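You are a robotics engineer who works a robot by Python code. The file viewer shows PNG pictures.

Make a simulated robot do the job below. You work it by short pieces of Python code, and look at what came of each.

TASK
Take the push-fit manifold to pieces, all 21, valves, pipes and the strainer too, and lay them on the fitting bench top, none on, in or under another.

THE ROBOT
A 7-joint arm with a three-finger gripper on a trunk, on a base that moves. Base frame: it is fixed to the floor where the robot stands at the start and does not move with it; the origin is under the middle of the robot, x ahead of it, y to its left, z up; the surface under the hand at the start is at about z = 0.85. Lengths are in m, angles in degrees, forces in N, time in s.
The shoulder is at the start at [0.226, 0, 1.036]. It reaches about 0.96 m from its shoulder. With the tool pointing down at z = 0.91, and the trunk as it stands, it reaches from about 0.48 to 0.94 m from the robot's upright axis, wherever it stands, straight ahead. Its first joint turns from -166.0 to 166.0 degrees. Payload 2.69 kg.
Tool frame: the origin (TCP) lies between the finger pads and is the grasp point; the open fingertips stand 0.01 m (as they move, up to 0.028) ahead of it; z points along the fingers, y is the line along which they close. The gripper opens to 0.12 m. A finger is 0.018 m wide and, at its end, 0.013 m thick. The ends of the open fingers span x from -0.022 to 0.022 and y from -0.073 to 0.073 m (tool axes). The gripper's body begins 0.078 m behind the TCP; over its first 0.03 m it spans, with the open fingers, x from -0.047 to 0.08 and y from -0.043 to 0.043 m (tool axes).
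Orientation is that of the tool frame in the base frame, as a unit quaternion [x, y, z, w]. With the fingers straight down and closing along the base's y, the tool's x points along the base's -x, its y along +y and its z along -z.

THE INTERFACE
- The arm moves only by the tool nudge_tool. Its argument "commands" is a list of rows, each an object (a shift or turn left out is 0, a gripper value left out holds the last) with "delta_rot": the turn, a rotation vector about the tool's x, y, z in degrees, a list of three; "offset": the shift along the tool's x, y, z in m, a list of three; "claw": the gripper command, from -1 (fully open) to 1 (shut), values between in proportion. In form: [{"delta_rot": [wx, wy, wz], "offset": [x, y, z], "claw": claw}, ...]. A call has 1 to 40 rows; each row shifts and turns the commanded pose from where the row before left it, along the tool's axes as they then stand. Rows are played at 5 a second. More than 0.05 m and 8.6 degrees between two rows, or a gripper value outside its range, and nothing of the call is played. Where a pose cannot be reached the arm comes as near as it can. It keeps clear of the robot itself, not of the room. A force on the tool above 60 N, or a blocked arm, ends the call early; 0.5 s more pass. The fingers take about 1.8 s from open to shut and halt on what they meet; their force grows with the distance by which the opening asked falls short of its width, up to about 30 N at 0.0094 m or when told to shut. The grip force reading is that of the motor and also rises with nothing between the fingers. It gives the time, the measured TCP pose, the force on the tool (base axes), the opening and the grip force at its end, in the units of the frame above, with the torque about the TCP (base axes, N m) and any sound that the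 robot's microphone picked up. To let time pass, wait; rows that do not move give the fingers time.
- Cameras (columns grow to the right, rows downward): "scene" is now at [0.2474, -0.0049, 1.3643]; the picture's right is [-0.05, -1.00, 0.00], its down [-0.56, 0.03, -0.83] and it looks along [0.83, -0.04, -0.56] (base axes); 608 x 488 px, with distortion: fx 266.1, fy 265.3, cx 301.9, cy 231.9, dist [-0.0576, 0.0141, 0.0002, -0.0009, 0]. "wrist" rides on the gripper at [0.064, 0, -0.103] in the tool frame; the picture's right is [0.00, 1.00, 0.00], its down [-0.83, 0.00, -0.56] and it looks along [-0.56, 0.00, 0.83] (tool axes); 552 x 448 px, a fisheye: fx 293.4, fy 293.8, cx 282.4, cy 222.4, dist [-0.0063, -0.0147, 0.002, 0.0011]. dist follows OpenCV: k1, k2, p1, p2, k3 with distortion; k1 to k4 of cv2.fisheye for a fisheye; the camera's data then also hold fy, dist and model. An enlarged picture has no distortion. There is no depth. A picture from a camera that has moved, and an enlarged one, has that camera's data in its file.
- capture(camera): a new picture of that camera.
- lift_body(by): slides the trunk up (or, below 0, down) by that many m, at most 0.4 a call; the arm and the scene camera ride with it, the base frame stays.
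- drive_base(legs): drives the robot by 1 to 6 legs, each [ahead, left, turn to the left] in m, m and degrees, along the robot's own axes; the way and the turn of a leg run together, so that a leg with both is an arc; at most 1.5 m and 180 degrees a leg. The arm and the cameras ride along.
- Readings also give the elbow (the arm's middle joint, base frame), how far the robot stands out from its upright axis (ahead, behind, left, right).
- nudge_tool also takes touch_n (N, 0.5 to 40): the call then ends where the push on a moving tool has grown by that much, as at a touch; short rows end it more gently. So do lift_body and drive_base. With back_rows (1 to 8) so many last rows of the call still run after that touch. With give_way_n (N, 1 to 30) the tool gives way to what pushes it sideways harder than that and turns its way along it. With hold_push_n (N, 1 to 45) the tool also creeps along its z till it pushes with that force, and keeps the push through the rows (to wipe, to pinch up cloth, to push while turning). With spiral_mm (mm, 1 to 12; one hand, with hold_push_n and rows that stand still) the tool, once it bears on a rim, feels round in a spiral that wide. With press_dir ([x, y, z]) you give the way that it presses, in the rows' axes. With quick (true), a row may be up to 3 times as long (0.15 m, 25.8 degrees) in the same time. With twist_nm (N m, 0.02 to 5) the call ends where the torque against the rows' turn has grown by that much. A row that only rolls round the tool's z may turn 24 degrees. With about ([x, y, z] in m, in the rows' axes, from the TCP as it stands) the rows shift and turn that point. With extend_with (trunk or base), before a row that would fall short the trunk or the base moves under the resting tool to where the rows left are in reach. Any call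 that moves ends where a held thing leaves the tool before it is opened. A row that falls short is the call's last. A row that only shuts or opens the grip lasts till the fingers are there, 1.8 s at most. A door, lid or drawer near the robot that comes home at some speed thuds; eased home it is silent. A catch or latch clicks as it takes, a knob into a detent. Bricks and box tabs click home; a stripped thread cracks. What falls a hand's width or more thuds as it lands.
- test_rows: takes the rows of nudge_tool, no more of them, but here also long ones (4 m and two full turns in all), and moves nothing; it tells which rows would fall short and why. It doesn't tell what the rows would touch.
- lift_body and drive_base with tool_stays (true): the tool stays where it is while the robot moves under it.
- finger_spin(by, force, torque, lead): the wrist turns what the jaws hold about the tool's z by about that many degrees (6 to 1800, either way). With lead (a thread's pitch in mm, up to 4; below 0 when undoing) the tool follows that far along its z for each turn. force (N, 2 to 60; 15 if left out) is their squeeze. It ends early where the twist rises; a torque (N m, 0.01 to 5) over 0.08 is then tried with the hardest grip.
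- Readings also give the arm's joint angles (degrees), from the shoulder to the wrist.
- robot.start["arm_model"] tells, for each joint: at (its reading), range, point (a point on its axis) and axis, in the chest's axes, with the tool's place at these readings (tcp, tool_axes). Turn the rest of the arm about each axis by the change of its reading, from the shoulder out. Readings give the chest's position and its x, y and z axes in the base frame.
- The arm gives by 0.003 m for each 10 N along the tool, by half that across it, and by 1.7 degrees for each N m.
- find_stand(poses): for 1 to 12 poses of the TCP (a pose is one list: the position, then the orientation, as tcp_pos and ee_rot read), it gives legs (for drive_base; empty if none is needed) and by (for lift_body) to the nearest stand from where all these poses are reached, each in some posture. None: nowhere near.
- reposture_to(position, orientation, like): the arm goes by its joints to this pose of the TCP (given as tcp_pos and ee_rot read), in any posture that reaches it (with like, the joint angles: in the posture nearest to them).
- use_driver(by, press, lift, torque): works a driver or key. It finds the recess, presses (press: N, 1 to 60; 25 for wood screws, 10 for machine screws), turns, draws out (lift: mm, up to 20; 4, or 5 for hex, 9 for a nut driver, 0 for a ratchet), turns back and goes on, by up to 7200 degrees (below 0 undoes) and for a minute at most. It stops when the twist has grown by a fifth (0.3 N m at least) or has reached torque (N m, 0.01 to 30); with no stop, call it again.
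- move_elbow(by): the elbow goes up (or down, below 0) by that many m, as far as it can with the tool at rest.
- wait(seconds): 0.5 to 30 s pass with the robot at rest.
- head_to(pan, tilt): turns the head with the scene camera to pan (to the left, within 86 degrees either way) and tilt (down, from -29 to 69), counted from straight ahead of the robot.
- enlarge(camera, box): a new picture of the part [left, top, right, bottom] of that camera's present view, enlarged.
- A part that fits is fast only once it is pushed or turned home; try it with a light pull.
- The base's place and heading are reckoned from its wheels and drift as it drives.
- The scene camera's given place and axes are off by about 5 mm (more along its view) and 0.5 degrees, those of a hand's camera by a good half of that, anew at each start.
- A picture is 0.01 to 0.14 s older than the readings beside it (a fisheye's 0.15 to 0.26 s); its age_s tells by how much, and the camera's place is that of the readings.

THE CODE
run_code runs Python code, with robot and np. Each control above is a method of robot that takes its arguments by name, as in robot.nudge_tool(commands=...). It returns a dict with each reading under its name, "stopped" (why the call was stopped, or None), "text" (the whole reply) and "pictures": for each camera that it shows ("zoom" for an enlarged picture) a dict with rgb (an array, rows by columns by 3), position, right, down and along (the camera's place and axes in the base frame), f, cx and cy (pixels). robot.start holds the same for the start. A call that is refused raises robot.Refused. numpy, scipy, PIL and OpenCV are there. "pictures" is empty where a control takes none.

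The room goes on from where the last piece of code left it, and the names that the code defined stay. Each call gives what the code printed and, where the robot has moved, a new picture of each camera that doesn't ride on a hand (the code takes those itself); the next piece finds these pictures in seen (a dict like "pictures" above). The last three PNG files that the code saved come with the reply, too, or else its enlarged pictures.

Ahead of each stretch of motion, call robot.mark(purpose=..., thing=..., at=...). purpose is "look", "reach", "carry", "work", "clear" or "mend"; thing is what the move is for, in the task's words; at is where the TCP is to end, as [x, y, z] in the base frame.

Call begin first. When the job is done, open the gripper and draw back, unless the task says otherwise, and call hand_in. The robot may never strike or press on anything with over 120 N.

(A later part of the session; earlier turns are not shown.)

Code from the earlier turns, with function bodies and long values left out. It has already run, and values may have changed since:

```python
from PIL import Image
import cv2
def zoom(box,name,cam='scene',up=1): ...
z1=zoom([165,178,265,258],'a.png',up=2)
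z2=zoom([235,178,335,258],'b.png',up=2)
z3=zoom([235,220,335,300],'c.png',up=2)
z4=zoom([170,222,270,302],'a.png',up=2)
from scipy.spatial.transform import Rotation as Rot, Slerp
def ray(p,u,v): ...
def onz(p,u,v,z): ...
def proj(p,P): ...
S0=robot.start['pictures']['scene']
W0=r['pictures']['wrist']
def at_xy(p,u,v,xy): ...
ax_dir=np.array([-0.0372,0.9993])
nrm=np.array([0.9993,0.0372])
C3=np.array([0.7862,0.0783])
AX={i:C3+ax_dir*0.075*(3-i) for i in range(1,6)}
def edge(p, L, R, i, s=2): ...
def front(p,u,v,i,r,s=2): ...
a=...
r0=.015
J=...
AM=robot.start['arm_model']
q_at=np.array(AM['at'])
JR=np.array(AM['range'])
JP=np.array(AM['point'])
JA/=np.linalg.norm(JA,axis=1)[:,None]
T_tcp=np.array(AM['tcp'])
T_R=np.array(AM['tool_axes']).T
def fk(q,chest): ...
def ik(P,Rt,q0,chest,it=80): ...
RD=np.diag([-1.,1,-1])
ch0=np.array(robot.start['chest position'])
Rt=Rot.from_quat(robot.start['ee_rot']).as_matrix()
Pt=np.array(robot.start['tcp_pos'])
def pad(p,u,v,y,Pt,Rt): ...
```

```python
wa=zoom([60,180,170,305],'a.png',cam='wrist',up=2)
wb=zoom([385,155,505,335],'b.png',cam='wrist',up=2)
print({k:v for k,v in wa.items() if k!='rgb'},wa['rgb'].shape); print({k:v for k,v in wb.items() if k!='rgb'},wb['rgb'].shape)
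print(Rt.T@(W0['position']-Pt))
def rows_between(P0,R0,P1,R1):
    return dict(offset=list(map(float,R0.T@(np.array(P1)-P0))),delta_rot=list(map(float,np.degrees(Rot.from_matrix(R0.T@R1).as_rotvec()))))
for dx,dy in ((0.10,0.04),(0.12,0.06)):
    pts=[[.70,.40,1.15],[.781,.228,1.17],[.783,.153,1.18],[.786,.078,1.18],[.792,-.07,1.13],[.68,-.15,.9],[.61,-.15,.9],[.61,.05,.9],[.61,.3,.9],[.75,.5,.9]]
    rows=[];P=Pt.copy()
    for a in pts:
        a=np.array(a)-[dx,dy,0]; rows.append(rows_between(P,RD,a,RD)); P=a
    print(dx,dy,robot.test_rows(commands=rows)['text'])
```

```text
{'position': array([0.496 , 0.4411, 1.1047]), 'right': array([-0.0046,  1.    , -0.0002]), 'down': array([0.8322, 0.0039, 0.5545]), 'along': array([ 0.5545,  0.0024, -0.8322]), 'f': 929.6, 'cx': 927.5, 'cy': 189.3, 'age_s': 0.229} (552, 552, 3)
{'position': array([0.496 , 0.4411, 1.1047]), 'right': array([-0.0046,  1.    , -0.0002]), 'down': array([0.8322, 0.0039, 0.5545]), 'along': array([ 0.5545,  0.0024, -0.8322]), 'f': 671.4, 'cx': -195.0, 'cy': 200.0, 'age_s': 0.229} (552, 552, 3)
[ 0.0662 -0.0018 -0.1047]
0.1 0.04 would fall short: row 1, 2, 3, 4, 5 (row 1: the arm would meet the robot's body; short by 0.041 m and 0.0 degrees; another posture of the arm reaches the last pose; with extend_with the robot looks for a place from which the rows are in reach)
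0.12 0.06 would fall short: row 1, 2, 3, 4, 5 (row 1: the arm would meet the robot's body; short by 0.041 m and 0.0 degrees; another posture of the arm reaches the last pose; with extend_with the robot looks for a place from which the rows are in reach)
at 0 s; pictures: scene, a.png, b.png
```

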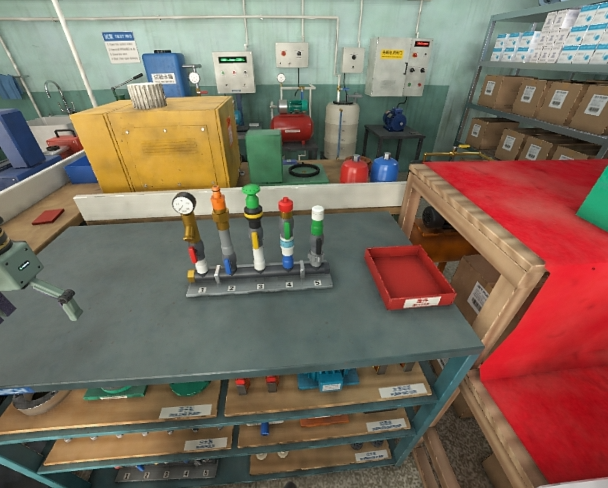

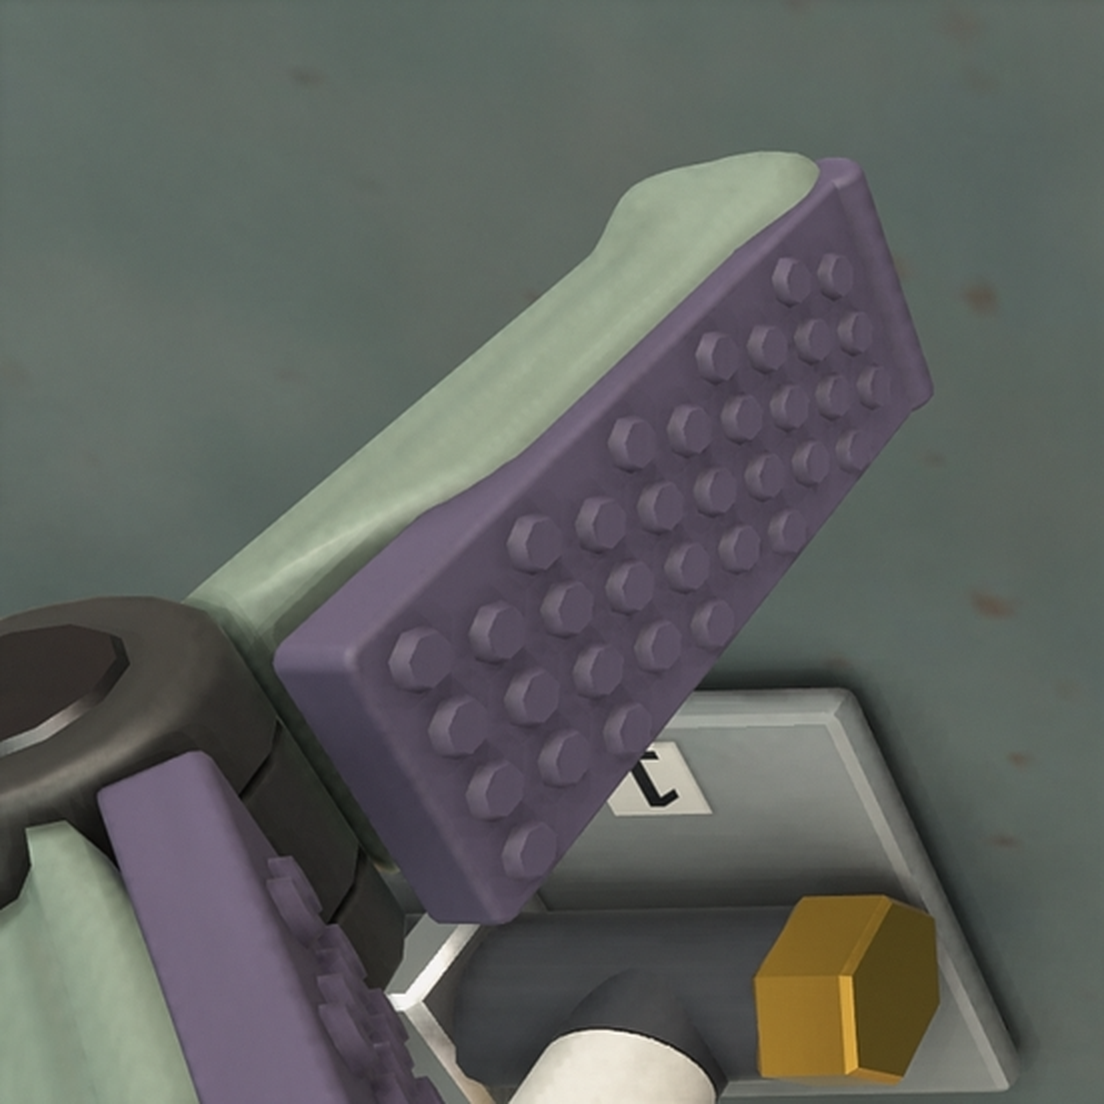

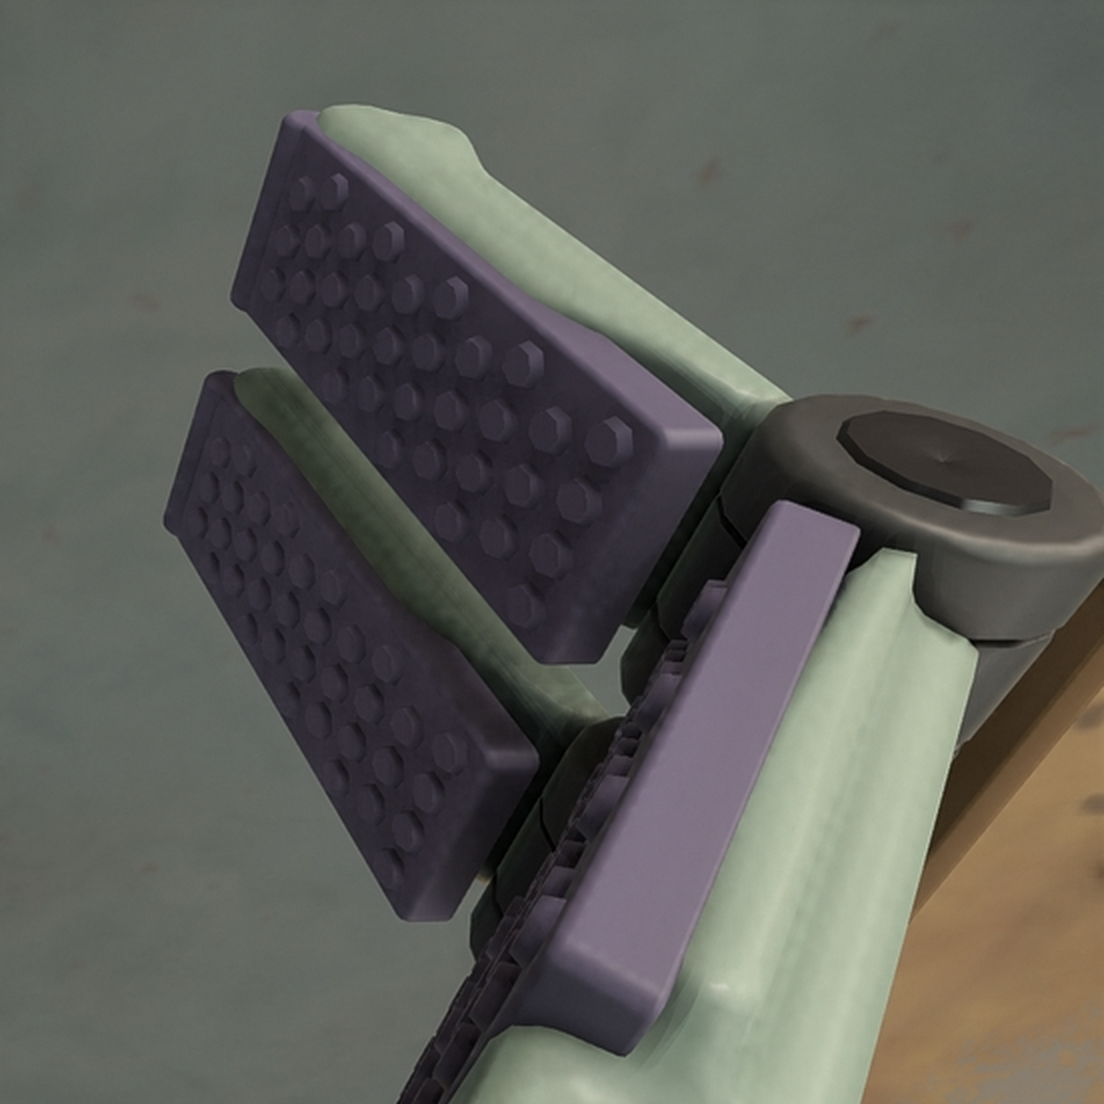

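```python
from scipy.optimize import least_squares
def tool_ray(p,u,v,Pt,Rt):
    o,d=ray(p,u,v); return Rt.T@(o-Pt),Rt.T@d
obs=[(wa,860,163,.009,-1,0),(wa,933,398,-.009,-1,0),(wa,352,660,.009,-1,1),(wa,512,922,-.009,-1,1),
     (wb,286,115,.022,1,0),(wb,231,302,.004,1,0),(wb,668,437,.022,1,1),(wb,540,662,.004,1,1),
     (wb,208,375,-.004,1,0),(wb,164,524,-.022,1,0),(wb,489,760,-.004,1,1),(wb,401,919,-.022,1,1)]
def res(x):
    out=[]; Rc=Rot.from_rotvec(x[3:6]).as_matrix()
    for p,u,v,px,s,b in obs:
        o,d=tool_ray(p,u/2,v/2,Pt,Rt); o=o+x[:3]; d=Rc@d
        P=np.array([px,s*(.06+(x[8] if b else x[9])),x[6]-b*x[7]]); e=P-o; e/=np.linalg.norm(e); out+=list((e-d)/0.002)
    return np.r_[out,x[:3]/.003,x[3:6]/.005,(x[6]-.01)/.001,x[9]/.0005]
s=least_squares(res,[0,0,0,0,0,0,.01,.05,0,0]); print(s.x,np.round(s.fun,1))
def Rtool(tilt=0,yaw=0):
    # tilt>0: fingers lean ahead
    return Rot.from_euler('z',yaw,degrees=True).as_matrix()@Rot.from_euler('y',-tilt,degrees=True).as_matrix()@RD
def reach(P,R,d,via=None):
    P=np.array(P)-[d[0],d[1],0]
    t=robot.test_rows(commands=[rows_between(Pt,Rt,P,R)])['text']; return t
import re
for d in ((0.0,0.0),(0.06,0.04),(0.12,0.04)):
  for tilt in (0,15,30,45):
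    out=[]
    for xy,zs in ((AX[1],(1.10,1.15)),(AX[3],(1.11,1.16)),(AX[5],(1.07,1.12))):
        for z in zs:
            t=reach([*xy,z],Rtool(tilt,2),d); m=re.search(r'short by ([\d.]+) m and ([\d.]+)',t); out.append((m.group(1)+('b' if 'body' in t else '')) if m else 'ok')
    print(d,tilt,out)
```

```text
[-0.0013  0.0051  0.0068  0.0001 -0.0024 -0.0032  0.0092  0.0463  0.0023  0.0005] [-0.5 -0.1 -0.3  0.3  0.4  0.5  1.  -0.3  0.6 -0.9  0.4 -0.8 -0.2  0.2 -0.2 -0.1 -0.2  0.1  0.4 -0.3  0.6 -1.4 -0.3 -1.  -0.1 -0.  -0.1  0.2 -0.2  0.3  1.5
  0.8  0.9 -0.3 -0.1 -0.4 -0.4  1.7  2.3  0.  -0.5 -0.6 -0.8  1. ]
(0.0, 0.0) 0 ['ok', 'ok', 'ok', 'ok', 'ok', 'ok']
(0.0, 0.0) 15 ['ok', 'ok', 'ok', 'ok', 'ok', 'ok']
(0.0, 0.0) 30 ['ok', 'ok', 'ok', 'ok', 'ok', 'ok']
(0.0, 0.0) 45 ['ok', 'ok', 'ok', 'ok', 'ok', 'ok']
(0.06, 0.04) 0 ['ok', 'ok', 'ok', 'ok', 'ok', 'ok']
(0.06, 0.04) 15 ['ok', 'ok', 'ok', 'ok', 'ok', 'ok']
(0.06, 0.04) 30 ['ok', 'ok', 'ok', 'ok', 'ok', 'ok']
(0.06, 0.04) 45 ['ok', 'ok', 'ok', 'ok', 'ok', 'ok']
(0.12, 0.04) 0 ['ok', 'ok', 'ok', 'ok', 'ok', 'ok']
(0.12, 0.04) 15 ['ok', 'ok', 'ok', 'ok', 'ok', 'ok']
(0.12, 0.04) 30 ['ok', 'ok', 'ok', 'ok', 'ok', 'ok']
(0.12, 0.04) 45 ['ok', 'ok', 'ok', 'ok', 'ok', 'ok']
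at 0 s; pictures: scene
```

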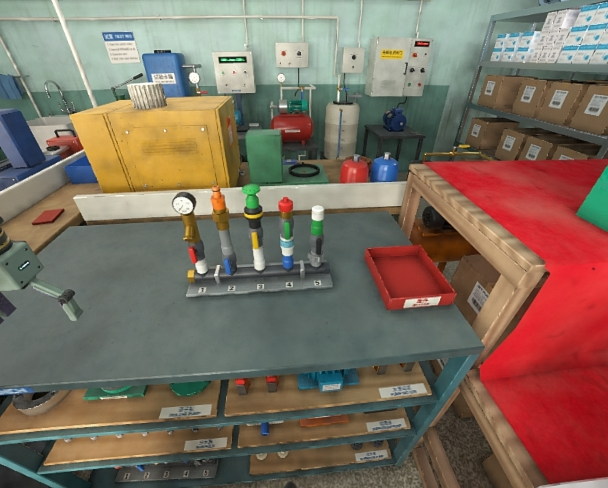

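```python
for d in ((0,0),(0.12,0.04)):
  for tilt in (0,30):
    for xy,z in ((AX[1],1.10),(AX[3],1.11),(AX[3],1.16),(AX[5],1.07)):
        print(d,tilt,xy,z,reach([*xy,z],Rtool(tilt,2),d))
```

```text
(0, 0) 0 [0.7806 0.2282] 1.1 every row is in reach
(0, 0) 0 [0.7862 0.0783] 1.11 every row is in reach
(0, 0) 0 [0.7862 0.0783] 1.16 every row is in reach
(0, 0) 0 [ 0.7918 -0.0716] 1.07 every row is in reach
(0, 0) 30 [0.7806 0.2282] 1.1 every row is in reach
(0, 0) 30 [0.7862 0.0783] 1.11 every row is in reach
(0, 0) 30 [0.7862 0.0783] 1.16 every row is in reach
(0, 0) 30 [ 0.7918 -0.0716] 1.07 every row is in reach
(0.12, 0.04) 0 [0.7806 0.2282] 1.1 every row is in reach
(0.12, 0.04) 0 [0.7862 0.0783] 1.11 every row is in reach
(0.12, 0.04) 0 [0.7862 0.0783] 1.16 every row is in reach
(0.12, 0.04) 0 [ 0.7918 -0.0716] 1.07 every row is in reach
(0.12, 0.04) 30 [0.7806 0.2282] 1.1 every row is in reach
(0.12, 0.04) 30 [0.7862 0.0783] 1.11 every row is in reach
(0.12, 0.04) 30 [0.7862 0.0783] 1.16 every row is in reach
(0.12, 0.04) 30 [ 0.7918 -0.0716] 1.07 every row is in reach
at 0 s; pictures: scene
```

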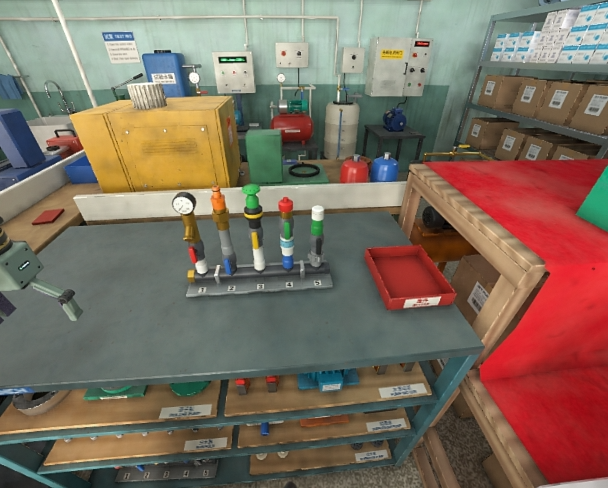

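```python
class St: pass
st=St(); st.r=robot.start; st.P=np.array(robot.start['tcp_pos']); st.R=RD.copy(); st.claw=-1.
def claw_of(g): return float(np.clip(1-g/0.06,-1,1))
def meas(r=None):
    r=r or st.r; return np.array(r['tcp_pos']),Rot.from_quat(r['ee_rot']).as_matrix()
def dense(pts,rad):
    pts=[np.array(p,float) for p in pts]; out=[pts[0]]
    rads=rad if hasattr(rad,'__len__') else [rad]*(len(pts)-2)
    for i in range(1,len(pts)-1):
        a,b,c=pts[i-1:i+2]; la,lc=np.linalg.norm(a-b),np.linalg.norm(c-b)
        ra=min(rads[i-1],la*(1 if i==1 else .5)); rc=min(rads[i-1],lc*(1 if i==len(pts)-2 else .5))
        A=b+(a-b)/max(la,1e-9)*ra; C=b+(c-b)/max(lc,1e-9)*rc
        for t in np.linspace(0,1,15): out.append((1-t)**2*A+2*t*(1-t)*b+t*t*C)
    out.append(pts[-1]); return np.array(out)
def samples(pts,rad=.04,vmax=.042,acc=.012,v0=.006,v1=.004):
    D=dense(pts,rad); s=np.r_[0,np.cumsum(np.linalg.norm(np.diff(D,axis=0),axis=1))]; L=s[-1]
    g=np.linspace(0,L,400); v=np.minimum(vmax,np.minimum(np.sqrt(v0**2+2*acc*g),np.sqrt(v1**2+2*acc*.7*(L-g))))
    t=np.r_[0,np.cumsum(np.diff(g)/((v[1:]+v[:-1])/2))]; n=max(1,int(np.ceil(t[-1])))
    ss=np.interp(np.linspace(0,t[-1],n+1)[1:],t,g)
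    return np.stack([np.interp(ss,s,D[:,k]) for k in range(3)],1),ss/max(L,1e-9)
def mkrows(pts,R1=None,gap=None,gap_at=0.,P0=None,R0=None,**kw):
    P=st.P.copy() if P0 is None else np.array(P0); R=st.R.copy() if R0 is None else R0; R1=R if R1 is None else R1
    Ps,fr=samples([P]+list(pts),**kw); sl=Slerp([0,1],Rot.from_matrix([R,R1])); rows=[]
    for p,f in zip(Ps,fr):
        Rn=sl(min(1,f/.8)).as_matrix(); row=rows_between(P,R,p,Rn)
        if gap is not None and f>=gap_at: row['claw']=claw_of(gap)
        rows.append(row); P,R=p,Rn
    return rows,P,R
def show(r,tag=''):
    P,R=meas(r); print(tag,'t',r['time_s'],'tcp',P,'d_cmd',np.round((P-st.P)*1000,1),'rot',np.round(np.degrees(Rot.from_matrix(R@st.R.T).as_rotvec()),2),'F',r['contact_force'],'T',r['torque'],'gap',r['finger_gap'],'grip',r['grip_force'],'stop:',r['stopped'],*[f'{k}: {r[k]}' for k in r if 'sound' in k or 'heard' in k])
def play(rows,P,R,tag='',**kw):
    r=robot.nudge_tool(commands=rows,**kw); st.r=r; st.P,st.R=P,R; show(r,tag)
    if r['stopped']: st.P=meas(r)[0]
    return r
def go(pts,R1=None,gap=None,gap_at=0.,tag='',call={},**kw):
    rows,P,R=mkrows(pts,R1,gap,gap_at,**kw); return play(rows,P,R,tag,**call)
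RG=Rtool(0,2.1)
rows,P,R=mkrows([[.70,.25,1.17],[*AX[2],1.17]],RG,.055,rad=.1); print(len(rows),robot.test_rows(commands=rows)['text'])
rows2,P,R=mkrows([[*AX[2],1.112]],P0=P,R0=R)
rows3,P,R=mkrows([[*AX[2],1.17],[.76,.42,1.17],[.76,.42,.885]],P0=P,R0=R); print(len(rows+rows2+rows3),robot.test_rows(commands=(rows+rows2+rows3)[:40])['text'])
def tr(pts):
    rows=[];P=st.P;R=st.R
    for a in pts: rows.append(rows_between(P,R,a,RG)); P=np.array(a);R=RG
    return robot.test_rows(commands=rows)['text']
print(tr([[.70,.25,1.17],[*AX[2],1.17],[*AX[2],1.11],[*AX[2],1.15],[.68,.2,1.13],[.595,.25,.95],[.595,.25,.88],[.595,.25,.97],[.68,.1,1.17],[*AX[3],1.17],[*AX[3],1.11],[*AX[3],1.15],[.68,.0,1.12],[.595,-.15,.95],[.595,-.15,.88],[.595,-.15,.97],[.7,-.07,1.11],[*AX[5],1.11],[*AX[5],.92]]))
```

```text
14 every row is in reach
36 would fall short: row 24, 25, 26 (row 24: joint 2, 6 at its end (1 is at the shoulder); short by 0.011 m and 2.0 degrees; another posture of the arm reaches the last pose; with extend_with the robot looks for a place from which the rows are in reach)
every row is in reach
at 0 s; pictures: scene
```

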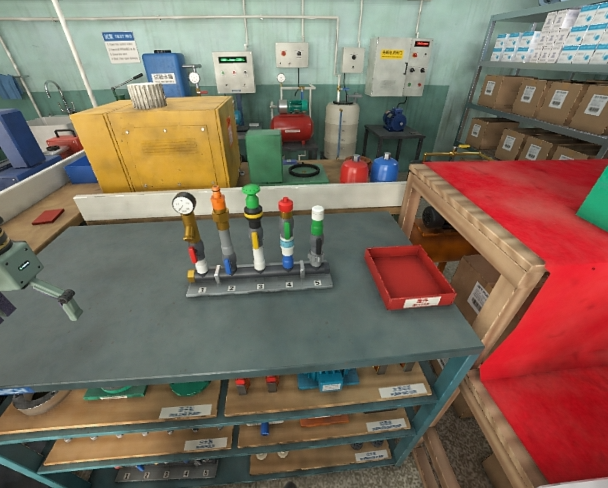

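```python
robot.mark(purpose='reach',thing='hose connector on stack 2',at=[float(AX[2][0]),float(AX[2][1]),1.112])
r=go([[.70,.25,1.17],[*AX[2],1.17]],RG,.058,rad=.1)
print(r['text'])
def wcap(name='a.png',up=2):
    r=robot.capture(camera='wrist'); p=r['pictures']['wrist']; Image.fromarray(p['rgb']).resize((int(552*up),int(448*up)),Image.LANCZOS).save(name); return p
W1=wcap()
w1=zoom([200,120,370,330],'b.png',cam='wrist',up=2); P1,R1=meas()
s1=zoom([165,110,290,230],'c.png',up=2)
```

```text
t 3.8 tcp [0.7809 0.1547 1.1727] d_cmd [-2.5  1.5  2.7] rot [ 0.12 -0.11 -0.15] F [1.3, 0.0, 0.7] T [-0.04, -0.01, 0.02] gap 0.0576 grip 0.0 stop: None
time_s: 3.8
tcp_pos: [0.7809, 0.1547, 1.1727]
ee_rot: [-0.017, 1.0, 0.001, 0.001]
contact_force: [1.3, 0.0, 0.7]
torque: [-0.04, -0.01, 0.02]
finger_gap: 0.0576
grip_force: 0.0
joint angles: [-44.6, 123.2, 82.9, 48.7, -112.2, -115.9, -13.4]
elbow: [0.4648, 0.1861, 1.237]
joints allow a turn about the tool's z of: [180.0, -150.0]
trunk travel left (down, up): [-0.613, 0.0]
robot x, y, heading: [0.0, -0.0012, 0.0]
stands out: [0.829, 0.306, 0.306, 0.306]
chest position: [0.1267, 0.0012, 1.0363]
chest axes: [[1.0, 0.0, 0.0], [0.0, 1.0, 0.0], [0.0, 0.0, 1.0]]
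head pan, tilt: [-3.1, 34.1]
at 4 s; pictures: scene, a.png, b.png, c.png
```

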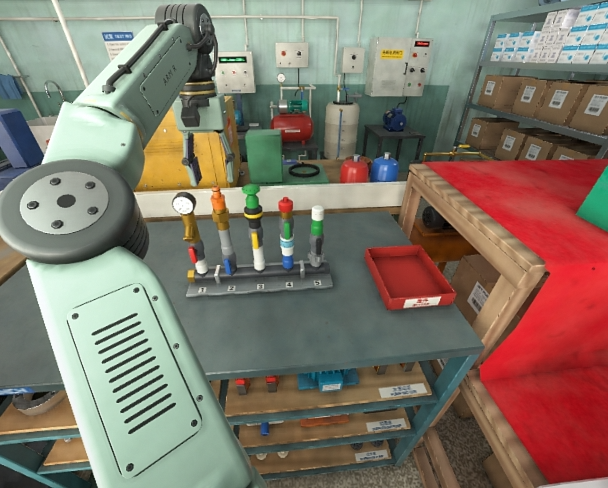

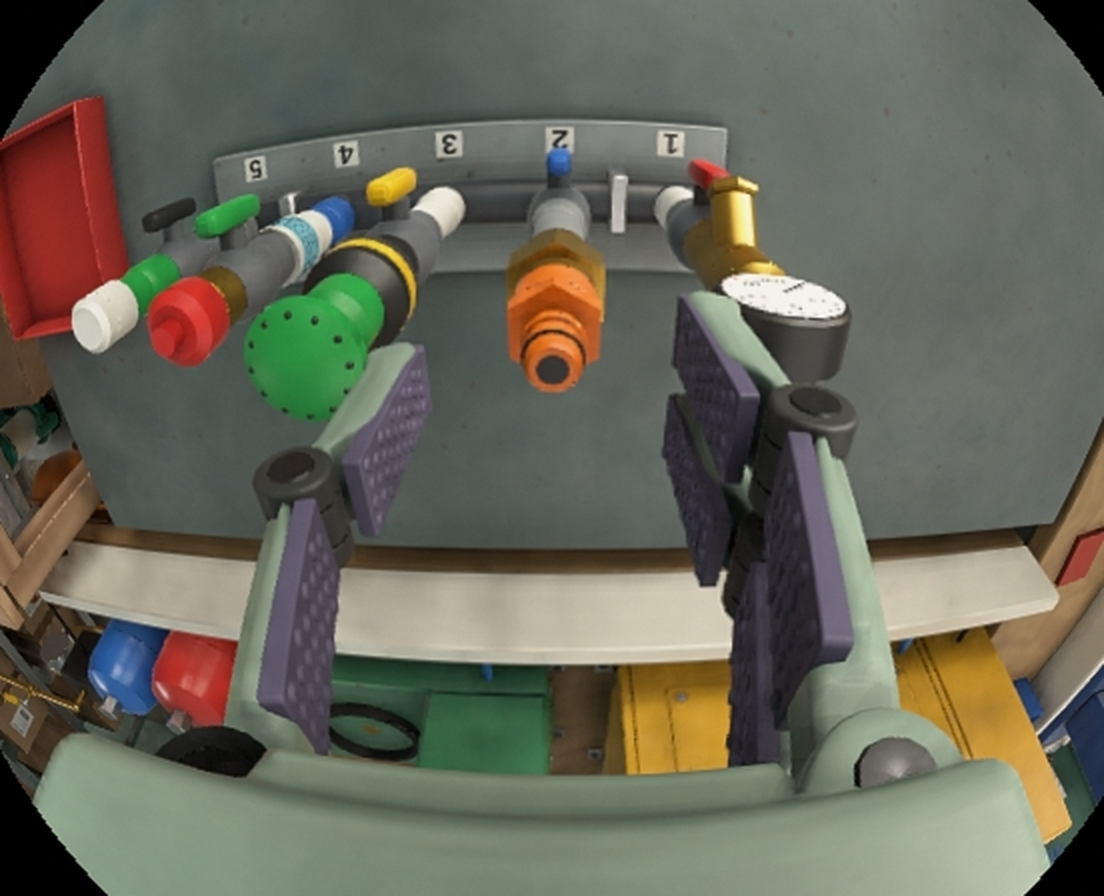

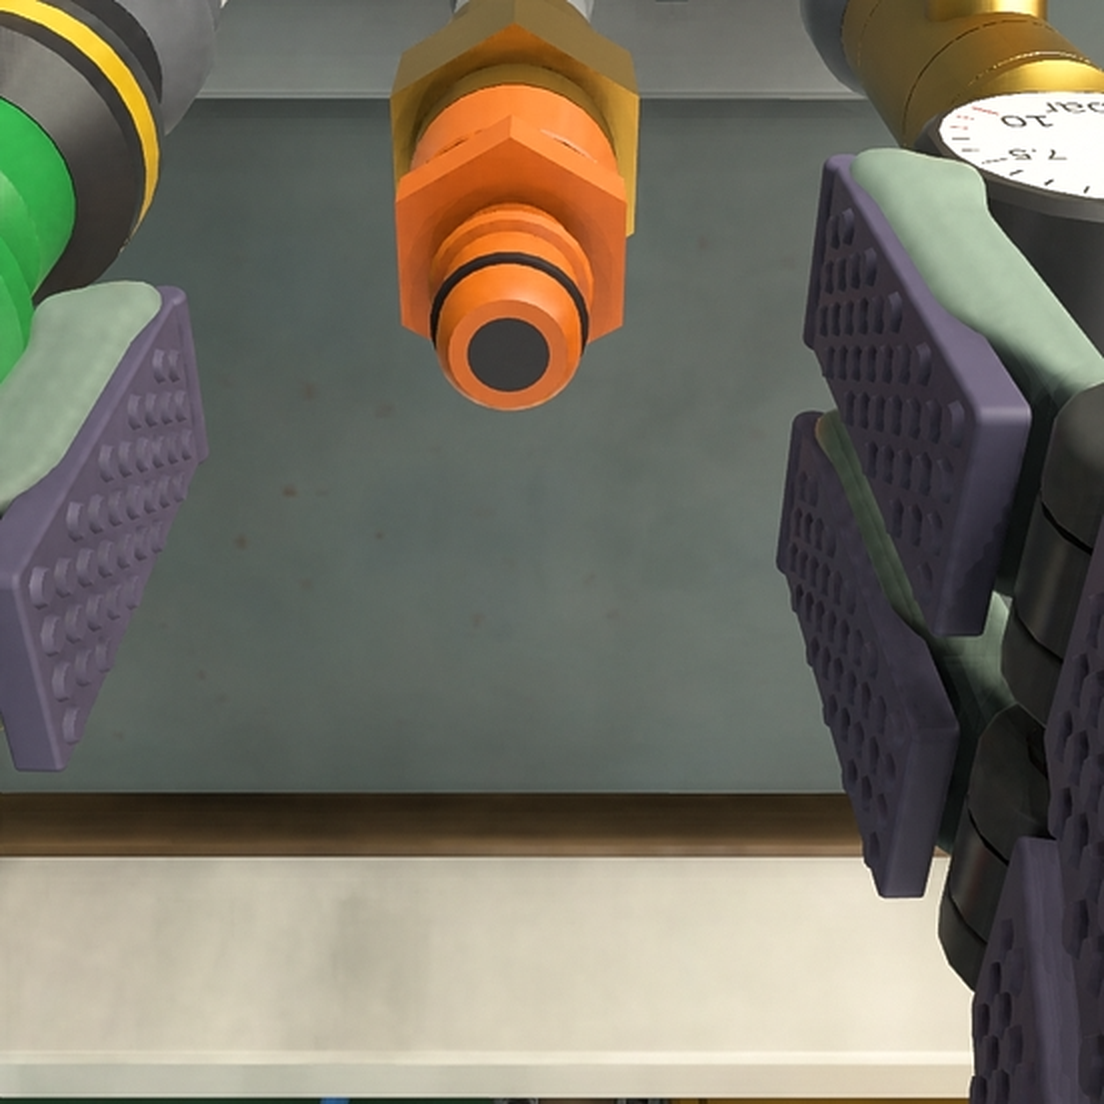

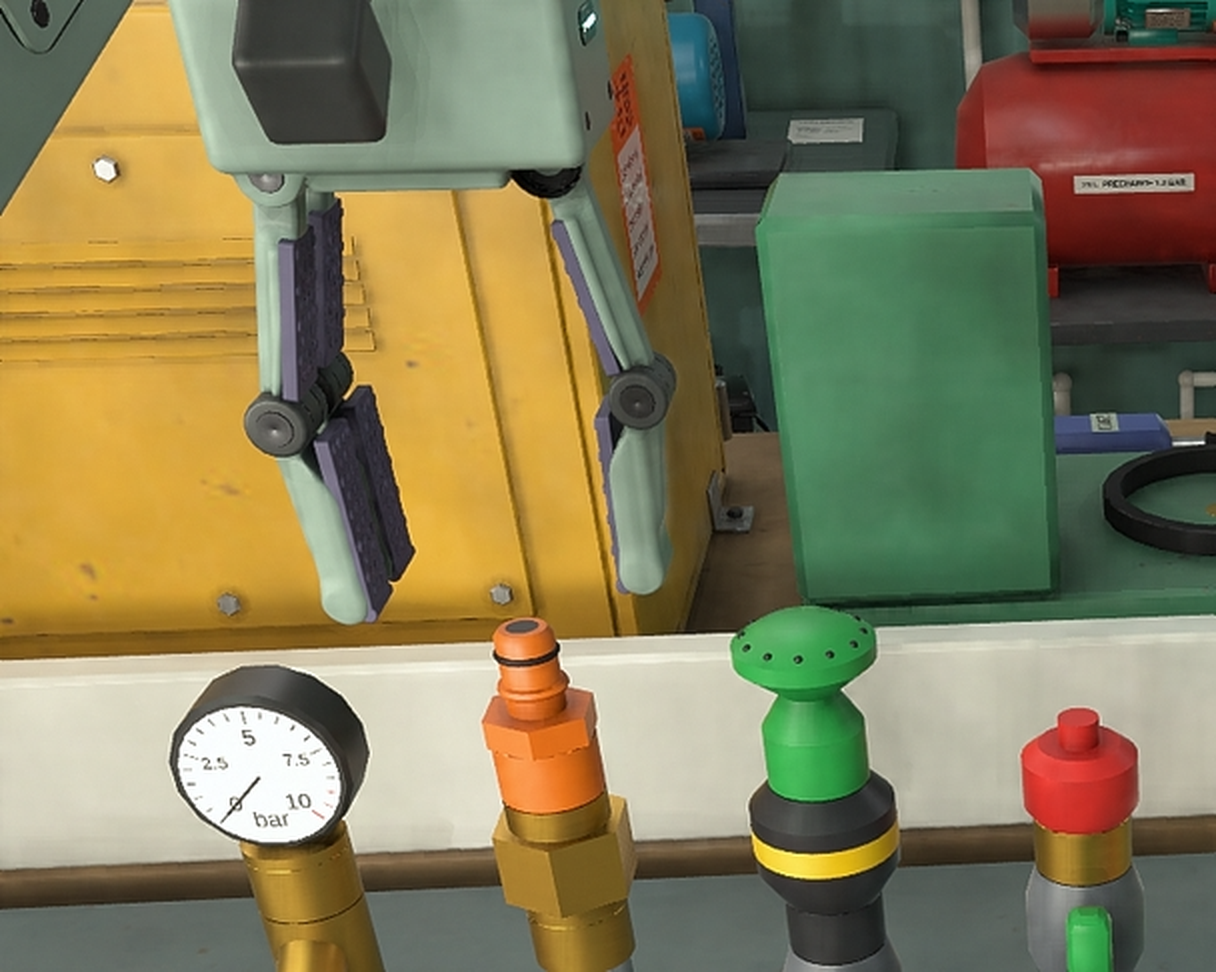

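```python
w2=zoom([25,60,190,215],'a.png',cam='wrist',up=2)
w3=zoom([200,40,380,150],'b.png',cam='wrist',up=2)
s2=zoom([175,140,245,200],'c.png',up=2)
print(R1.T@(w1['position']-P1), w1['position'],w2['position'],w3['position'],s1['position'],s2['position'],s2['along'])
```

```text
[ 0.0628 -0.002  -0.1027] [0.718  0.1504 1.2753] [0.718  0.1504 1.2753] [0.718  0.1504 1.2753] [ 0.2473 -0.0048  1.3643] [ 0.2473 -0.0048  1.3643] [ 0.8267 -0.0444 -0.5609]
at 4 s; pictures: a.png, b.png, c.png
```

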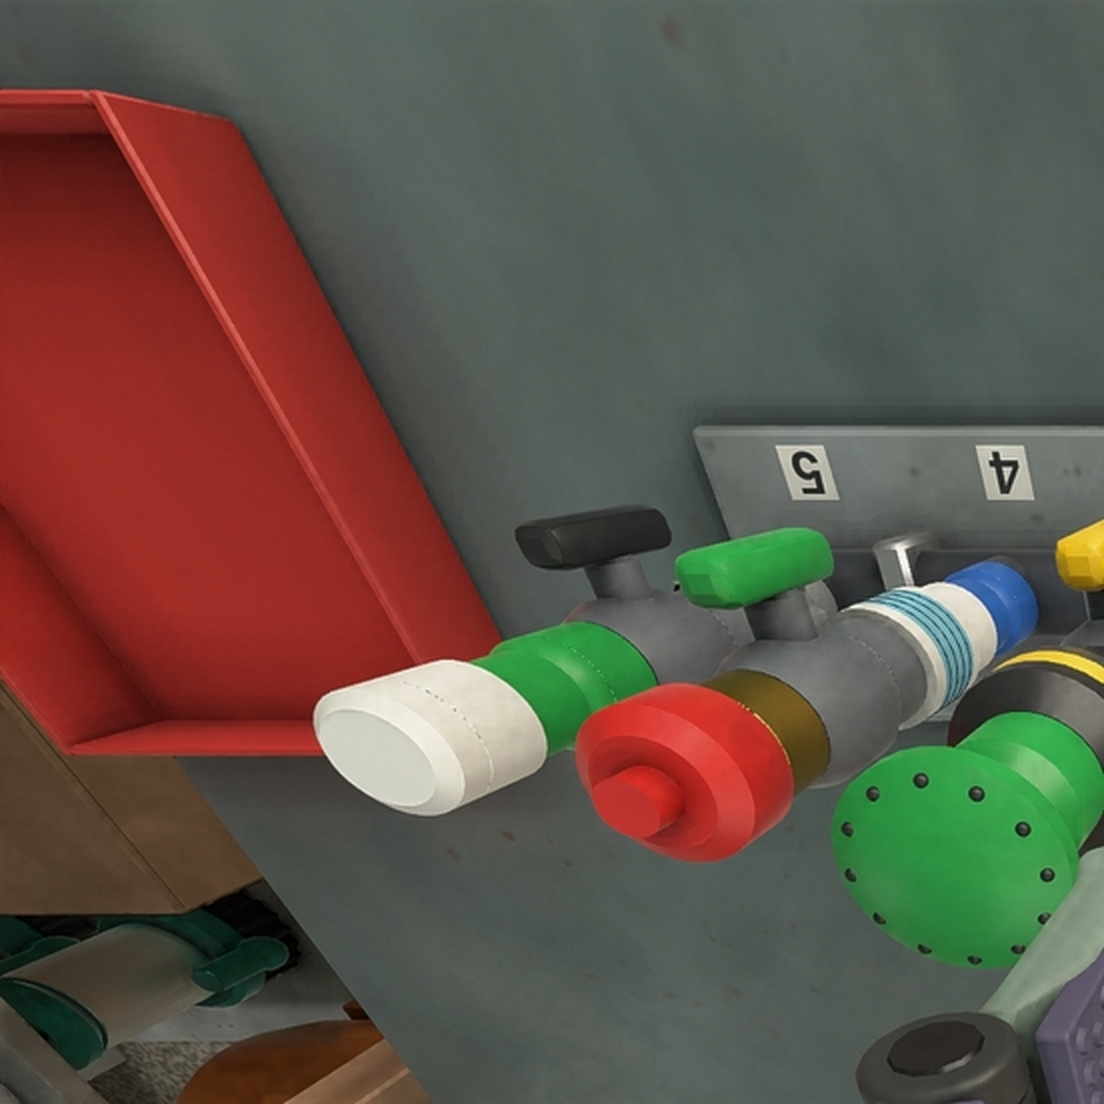

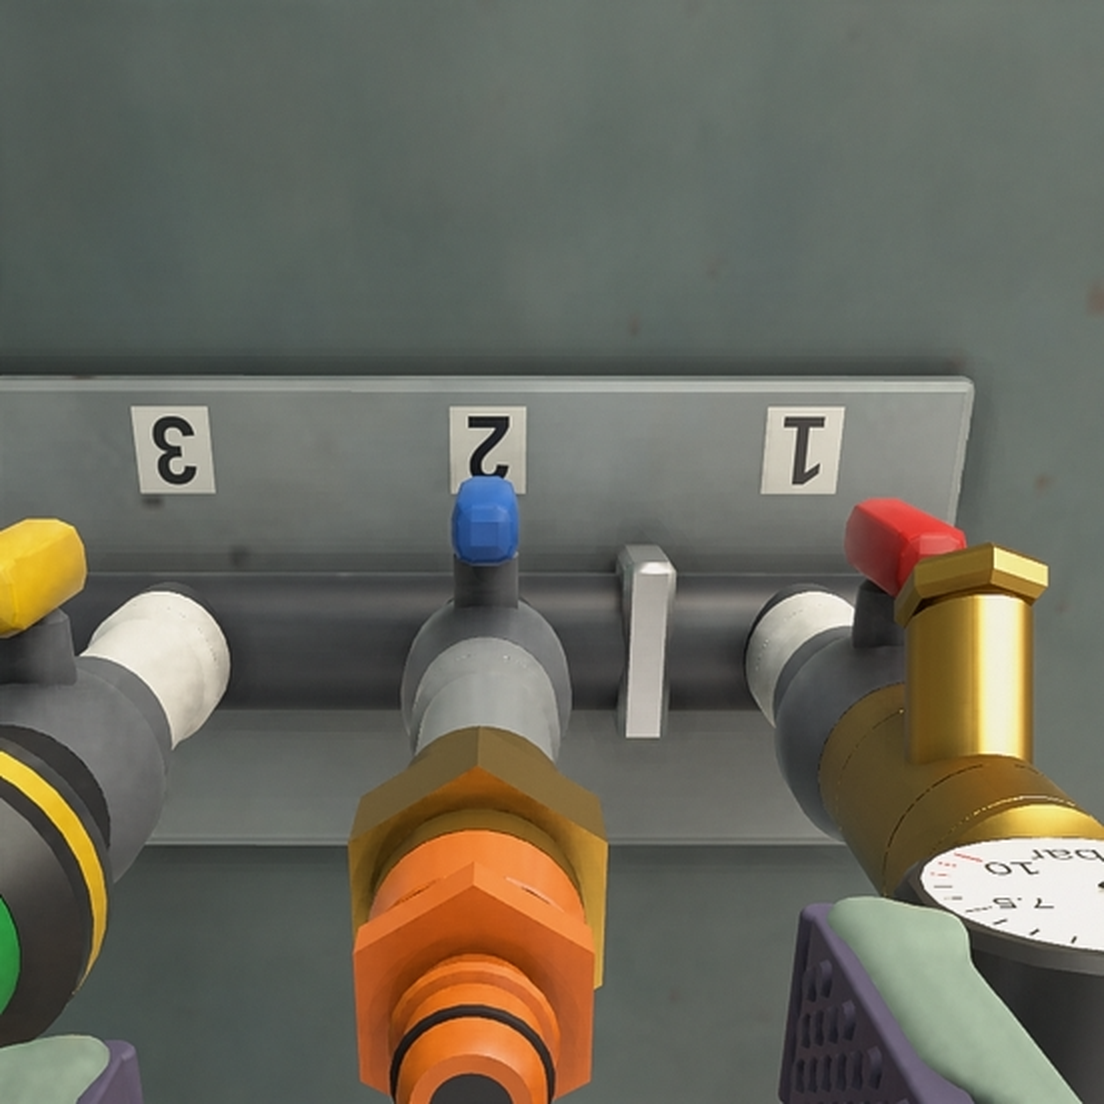

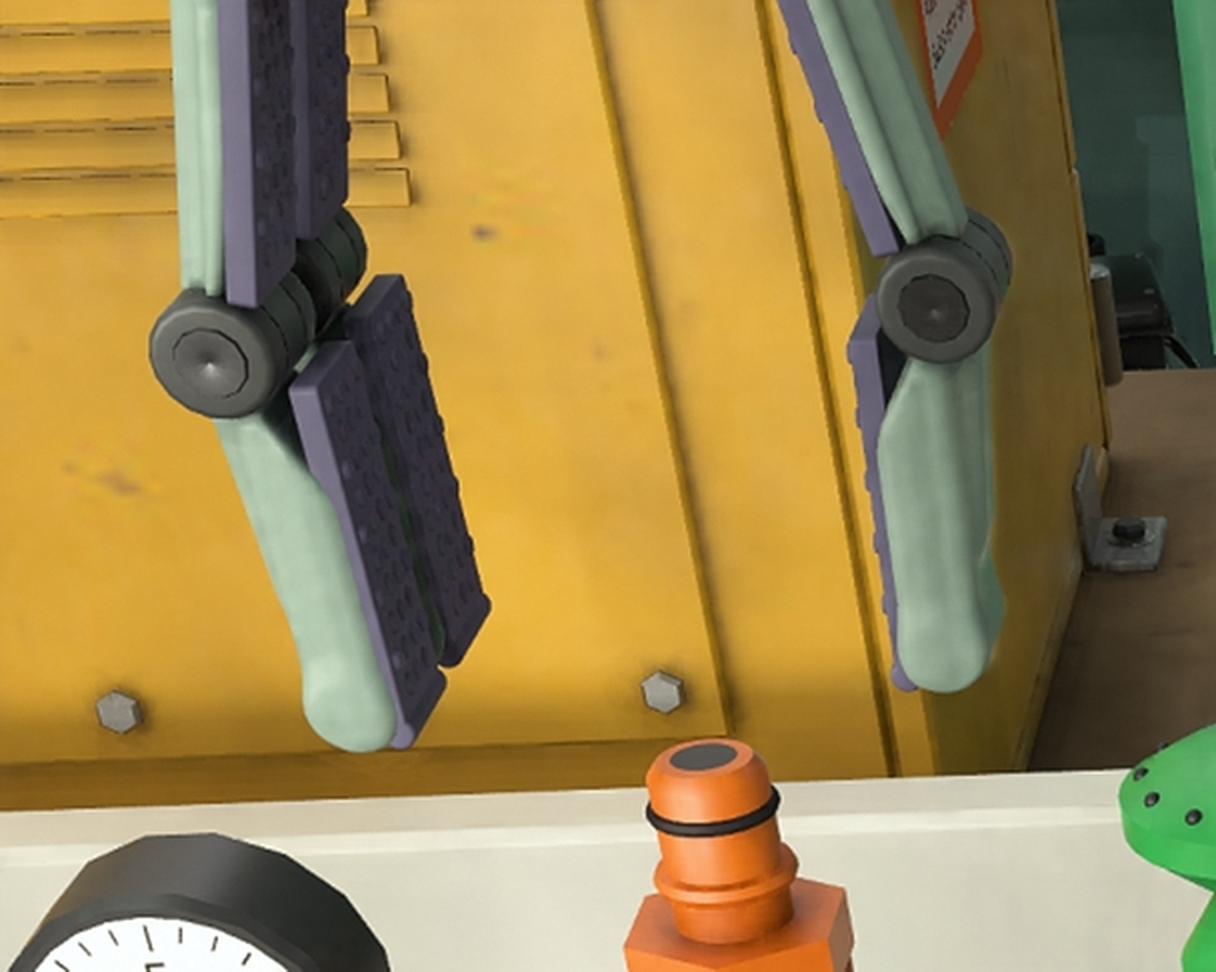

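```python
r=robot.capture(camera='wrist'); print(r['text']); print(r['pictures']['wrist']['position'],r['pictures']['wrist']['right'],r['pictures']['wrist']['along'])
q=np.array(st.r['joint angles']); print('fk',fk(q,np.array(st.r['chest position']))[0])
print(W1['position'],W1['right'],W1['along'])
def camR(p): return np.stack([p['right'],p['down'],p['along']],1)
print(np.degrees(Rot.from_matrix((R1.T@camR(W1))@(Rt.T@camR(W0)).T).as_rotvec()))
```

```text
taken
[0.718  0.1504 1.2753] [-0.0408  0.9992  0.0018] [ 0.5586  0.0242 -0.8292]
fk [0.7824 0.1557 1.1719]
[0.718  0.1504 1.2753] [-0.0408  0.9992  0.0018] [ 0.5586  0.0242 -0.8292]
[-0.0005 -0.0841 -0.2398]
at 4 s; pictures: none, as the robot has not moved
```

```python
def cray(p,u,v,s=2):
    o,d=ray(p,u/s,v/s); return camR(p).T@d
Rc_nom=np.array([[0,-.83,-.56],[1,0,0],[0,-.56,.83]],float); Rc_nom=Rot.from_matrix(Rc_nom).as_matrix()
Rc_nom=Rot.from_matrix([Rt.T@camR(W0),R1.T@camR(W1)]).mean().as_matrix()
Ptool1=np.array([0.7820,0.1547,1.1720]); Rtool1=Rot.from_matrix([R1,RG]).mean().as_matrix()
names=['wx','wy','wz','wrx','wry','wrz','sx','sy','sz','srx','sry','srz','cx','cy','yaw','pitch','lab','zl','h2','h4','h5','zt0','zt1','L','tilt','zt1t','zt0t']
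x0=dict(zip(names,[0]*12+[.7862,.0783,.0372,.075,.039,.856,1.1257,1.0916,1.0628,.01,.026,.046,.002,.026,.01]))
lab_s=[(z4,399,821,1),(z4,753,798,2),(z4,1101,775,3),(z3,661,782,4),(z3,1002,760,5)]
lab_w=[(w3,803,451,1),(w3,488,450,2),(w3,173,450,3),(w2,1004,473,4),(w2,808,473,5)]
top_s=[(z1,620,111,2),(z2,616,242,4),(z2,1008,360,5)]
top_w=[(w1,508,354,2),(w2,626,806,4),(w2,378,759,5)]
pad1=[(w1,183,290,.009,-1,0),(w1,207,458,-.009,-1,0),(w1,22,573,.009,-1,1),(w1,64,770,-.009,-1,1),(w1,826,160,.022,1,0),(w1,805,345,.004,1,0),(w1,978,413,.022,1,1),(w1,934,635,.004,1,1),(w1,795,415,-.004,1,0),(w1,777,570,-.022,1,0),(w1,879,897,-.022,1,1)]
pad1s=[(s2,410,745,.022,1,0),(s2,445,675,.004,1,0),(s2,456,663,-.004,1,0),(s2,491,603,-.022,1,0),(s2,895,687,.009,-1,0),(s2,317,388,.022,1,1),(s2,402,277,-.022,1,1),(s2,849,342,.009,-1,1)]
def model(x):
    v=dict(zip(names,x)); 
    v['pw']=np.array([.064,0,-.103])+x[0:3]; v['Rw']=Rot.from_rotvec(x[3:6]).as_matrix()@Rc_nom
    v['ps']=S0['position']+x[6:9]; v['Rs']=Rot.from_rotvec(x[9:12]).as_matrix()@camR(S0)
    a=np.array([-np.sin(v['yaw']),np.cos(v['yaw'])]); v['n']=np.array([np.cos(v['yaw']),np.sin(v['yaw'])])
    v['ax']={i:np.array([v['cx'],v['cy']])+a*v['pitch']*(3-i) for i in range(1,6)}
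    return v
def resid(x):
    v=model(x); out=[]
    def e(P,o,R,p,u,vv,sig):
        d=R.T@(P-o); d/=np.linalg.norm(d); out.extend((d-cray(p,u,vv))/sig)
    ow=Ptool1+Rtool1@v['pw']; Rw=Rtool1@v['Rw']
    for p,u,vv,i in lab_s: e(np.r_[v['ax'][i]-v['n']*v['lab'],v['zl']],v['ps'],v['Rs'],p,u,vv,.0005)
    for p,u,vv,i in lab_w: e(np.r_[v['ax'][i]-v['n']*v['lab'],v['zl']],ow,Rw,p,u,vv,.001)
    for p,u,vv,i in top_s: e(np.r_[v['ax'][i],v['h%d'%i]],v['ps'],v['Rs'],p,u,vv,.0005)
    for p,u,vv,i in top_w: e(np.r_[v['ax'][i],v['h%d'%i]],ow,Rw,p,u,vv,.001)
    def PP(px,s,b,g,zt): return np.array([px,s*(g/2+b*v['tilt']),zt-b*v['L']])
    for p,u,vv,px,s,b in obs: e(PP(px,s,b,.12,v['zt0'] if s>0 else v['zt0t']),v['pw'],v['Rw'],p,u,vv,.003)
    for p,u,vv,px,s,b in pad1: e(PP(px,s,b,.0578,v['zt1'] if s>0 else v['zt1t']),v['pw'],v['Rw'],p,u,vv,.003)
    for p,u,vv,px,s,b in pad1s: e(Ptool1+Rtool1@PP(px,s,b,.0578,v['zt1'] if s>0 else v['zt1t']),v['ps'],v['Rs'],p,u,vv,.001)
    out+=list(x[0:3]/.003)+list(x[3:6]/.005)+list(x[6:9]/.005)+list(x[9:12]/.009)+[(v['zl']-.856)/.003,(v['zt0']-.01)/.001,(v['zt0']-v['zt0t'])/.001,(v['zt1']-v['zt1t'])/.001]
    return np.array(out)
s=least_squares(resid,[x0[n] for n in names]); V=model(s.x); sd=np.sqrt(np.diag(np.linalg.inv(s.jac.T@s.jac)))
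for n,a,b in zip(names,s.x,sd): print(n,round(a,4),round(b,4))
print(V['ax']); print(np.round(s.fun,1))
```

```text
wx 0.0006 0.0003
wy 0.0034 0.0003
wz 0.0068 0.001
wrx 0.0008 0.0009
wry -0.0031 0.0028
wrz -0.001 0.0023
sx 0.0048 0.0023
sy 0.0016 0.0019
sz 0.0013 0.0023
srx 0.0002 0.0012
sry -0.0029 0.0038
srz 0.002 0.003
cx 0.7905 0.0004
cy 0.0806 0.0004
yaw 0.0402 0.0025
pitch 0.0749 0.0003
lab 0.0395 0.0008
zl 0.8611 0.0017
h2 1.1291 0.001
h4 1.0948 0.001
h5 1.0662 0.0011
zt0 0.0099 0.0009
zt1 0.0268 0.0009
L 0.0456 0.0003
tilt 0.002 0.0002
zt1t 0.0271 0.001
zt0t 0.0098 0.001
{1: array([0.7844, 0.2303]), 2: array([0.7874, 0.1555]), 3: array([0.7905, 0.0806]), 4: array([0.7935, 0.0058]), 5: array([ 0.7965, -0.0691])}
[-0.1  0.3 -0.2  0.1  0.  -0.   0.5 -0.1  0.1 -0.2  0.  -0.  -0.1 -0.4  0.1 -0.3 -0.  -0.   0.   0.3  0.1  0.3  0.1  0.   0.9 -0.3  0.1 -0.3 -0.1 -0.4 -0.4
 -0.1 -0.2 -0.1  0.7  0.1  0.2  0.1  0.  -0.2 -0.2 -0.1  0.1  1.3  0.2 -0.2 -0.6 -0.6 -0.1  0.5  0.   0.4  0.   0.2 -0.4 -1.1 -0.1  0.2  0.6 -0.1  0.2  0.1
 -0.1 -0.2  0.2  0.1 -0.  -0.9  0.  -0.2  0.9 -0.1 -0.1  0.4  0.  -0.3  0.3  0.1  0.6 -1.3 -0.  -0.1  0.3 -0.1  1.2 -0.1  0.2  1.1 -0.5  0.2 -0.4  0.1 -0.2
  0.8  0.4  0.2 -0.4 -0.4 -0.1 -0.7 -0.5  0.   0.2 -0.8 -0.1 -0.4  1.   0.  -0.4  0.3  0.1 -0.5 -0.9  0.1  0.   0.4 -0.1  0.9 -1.6  0.1  0.3  1.4  0.4  1.1
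 -1.3  0.2  0.1  0.5  0.1 -1.2 -0.7 -0.5 -0.4  0.6 -0.   0.1 -0.4 -0.1 -0.2  0.2 -0.   0.2  1.1  2.3  0.2 -0.6 -0.2  1.   0.3  0.3  0.  -0.3  0.2  1.7 -0.1
  0.  -0.3]
at 4 s; pictures: none, as the robot has not moved
```

```python
AX=V['ax']; nrm=V['n']; DZ=.0034
st.P=Ptool1.copy()
robot.mark(purpose='reach',thing='hose connector on stack 2',at=[float(AX[2][0]),float(AX[2][1]),1.113])
r=go([[*AX[2],1.145],[*AX[2],1.113]],gap=.045,rad=.02)
def wfix(p):
    # wrist picture with the calibrated mount
    p=dict(p); Rtl=camR(p)@Rc_nom.T; Rn=Rtl@V['Rw']
    p['position']=p['position']+Rtl@(V['pw']-np.array([.0645,-.0019,-.1037])); p['right'],p['down'],p['along']=Rn.T; return p
def sfix(p):
    p=dict(p); Rn=V['Rs']@camR(S0).T@camR(p); p['position']=p['position']+V['ps']-S0['position']; p['right'],p['down'],p['along']=Rn.T; return p
def toolcam(p):
    p=dict(p); p['position']=V['pw']; p['right'],p['down'],p['along']=V['Rw'].T; return p
def wview(name='a.png',rings=(),box=(190,110,370,330)):
    p=robot.enlarge(camera='wrist',box=list(box))['pictures']['zoom']; im=cv2.resize(np.ascontiguousarray(p['rgb']),None,fx=1.5,fy=1.5,interpolation=cv2.INTER_CUBIC); tc=toolcam(p)
    for z,rr in rings:
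        a=np.linspace(0,2*np.pi,25); uv=proj(tc,np.c_[rr*np.cos(a),rr*np.sin(a),np.full(25,z)])*1.5+.25
        for u,v in uv: cv2.circle(im,(int(round(u)),int(round(v))),2,(0,255,255),-1)
    Image.fromarray(im).save(name); return p
print(fk(np.array(r['joint angles']),np.array(r['chest position']))[0])
wv=wview(rings=[(1.113-1.1291,.004),(1.113-1.0794,.0145)])
```

```text
t 5.2 tcp [0.7879 0.1539 1.1125] d_cmd [ 0.5 -1.6 -0.5] rot [ 0.12 -0.23 -0.04] F [-1.3, 0.0, 0.0] T [0.02, 0.0, 0.01] gap 0.0447 grip 0.0 stop: None
[0.7894 0.1526 1.1132]
at 5 s; pictures: scene, a.png
```

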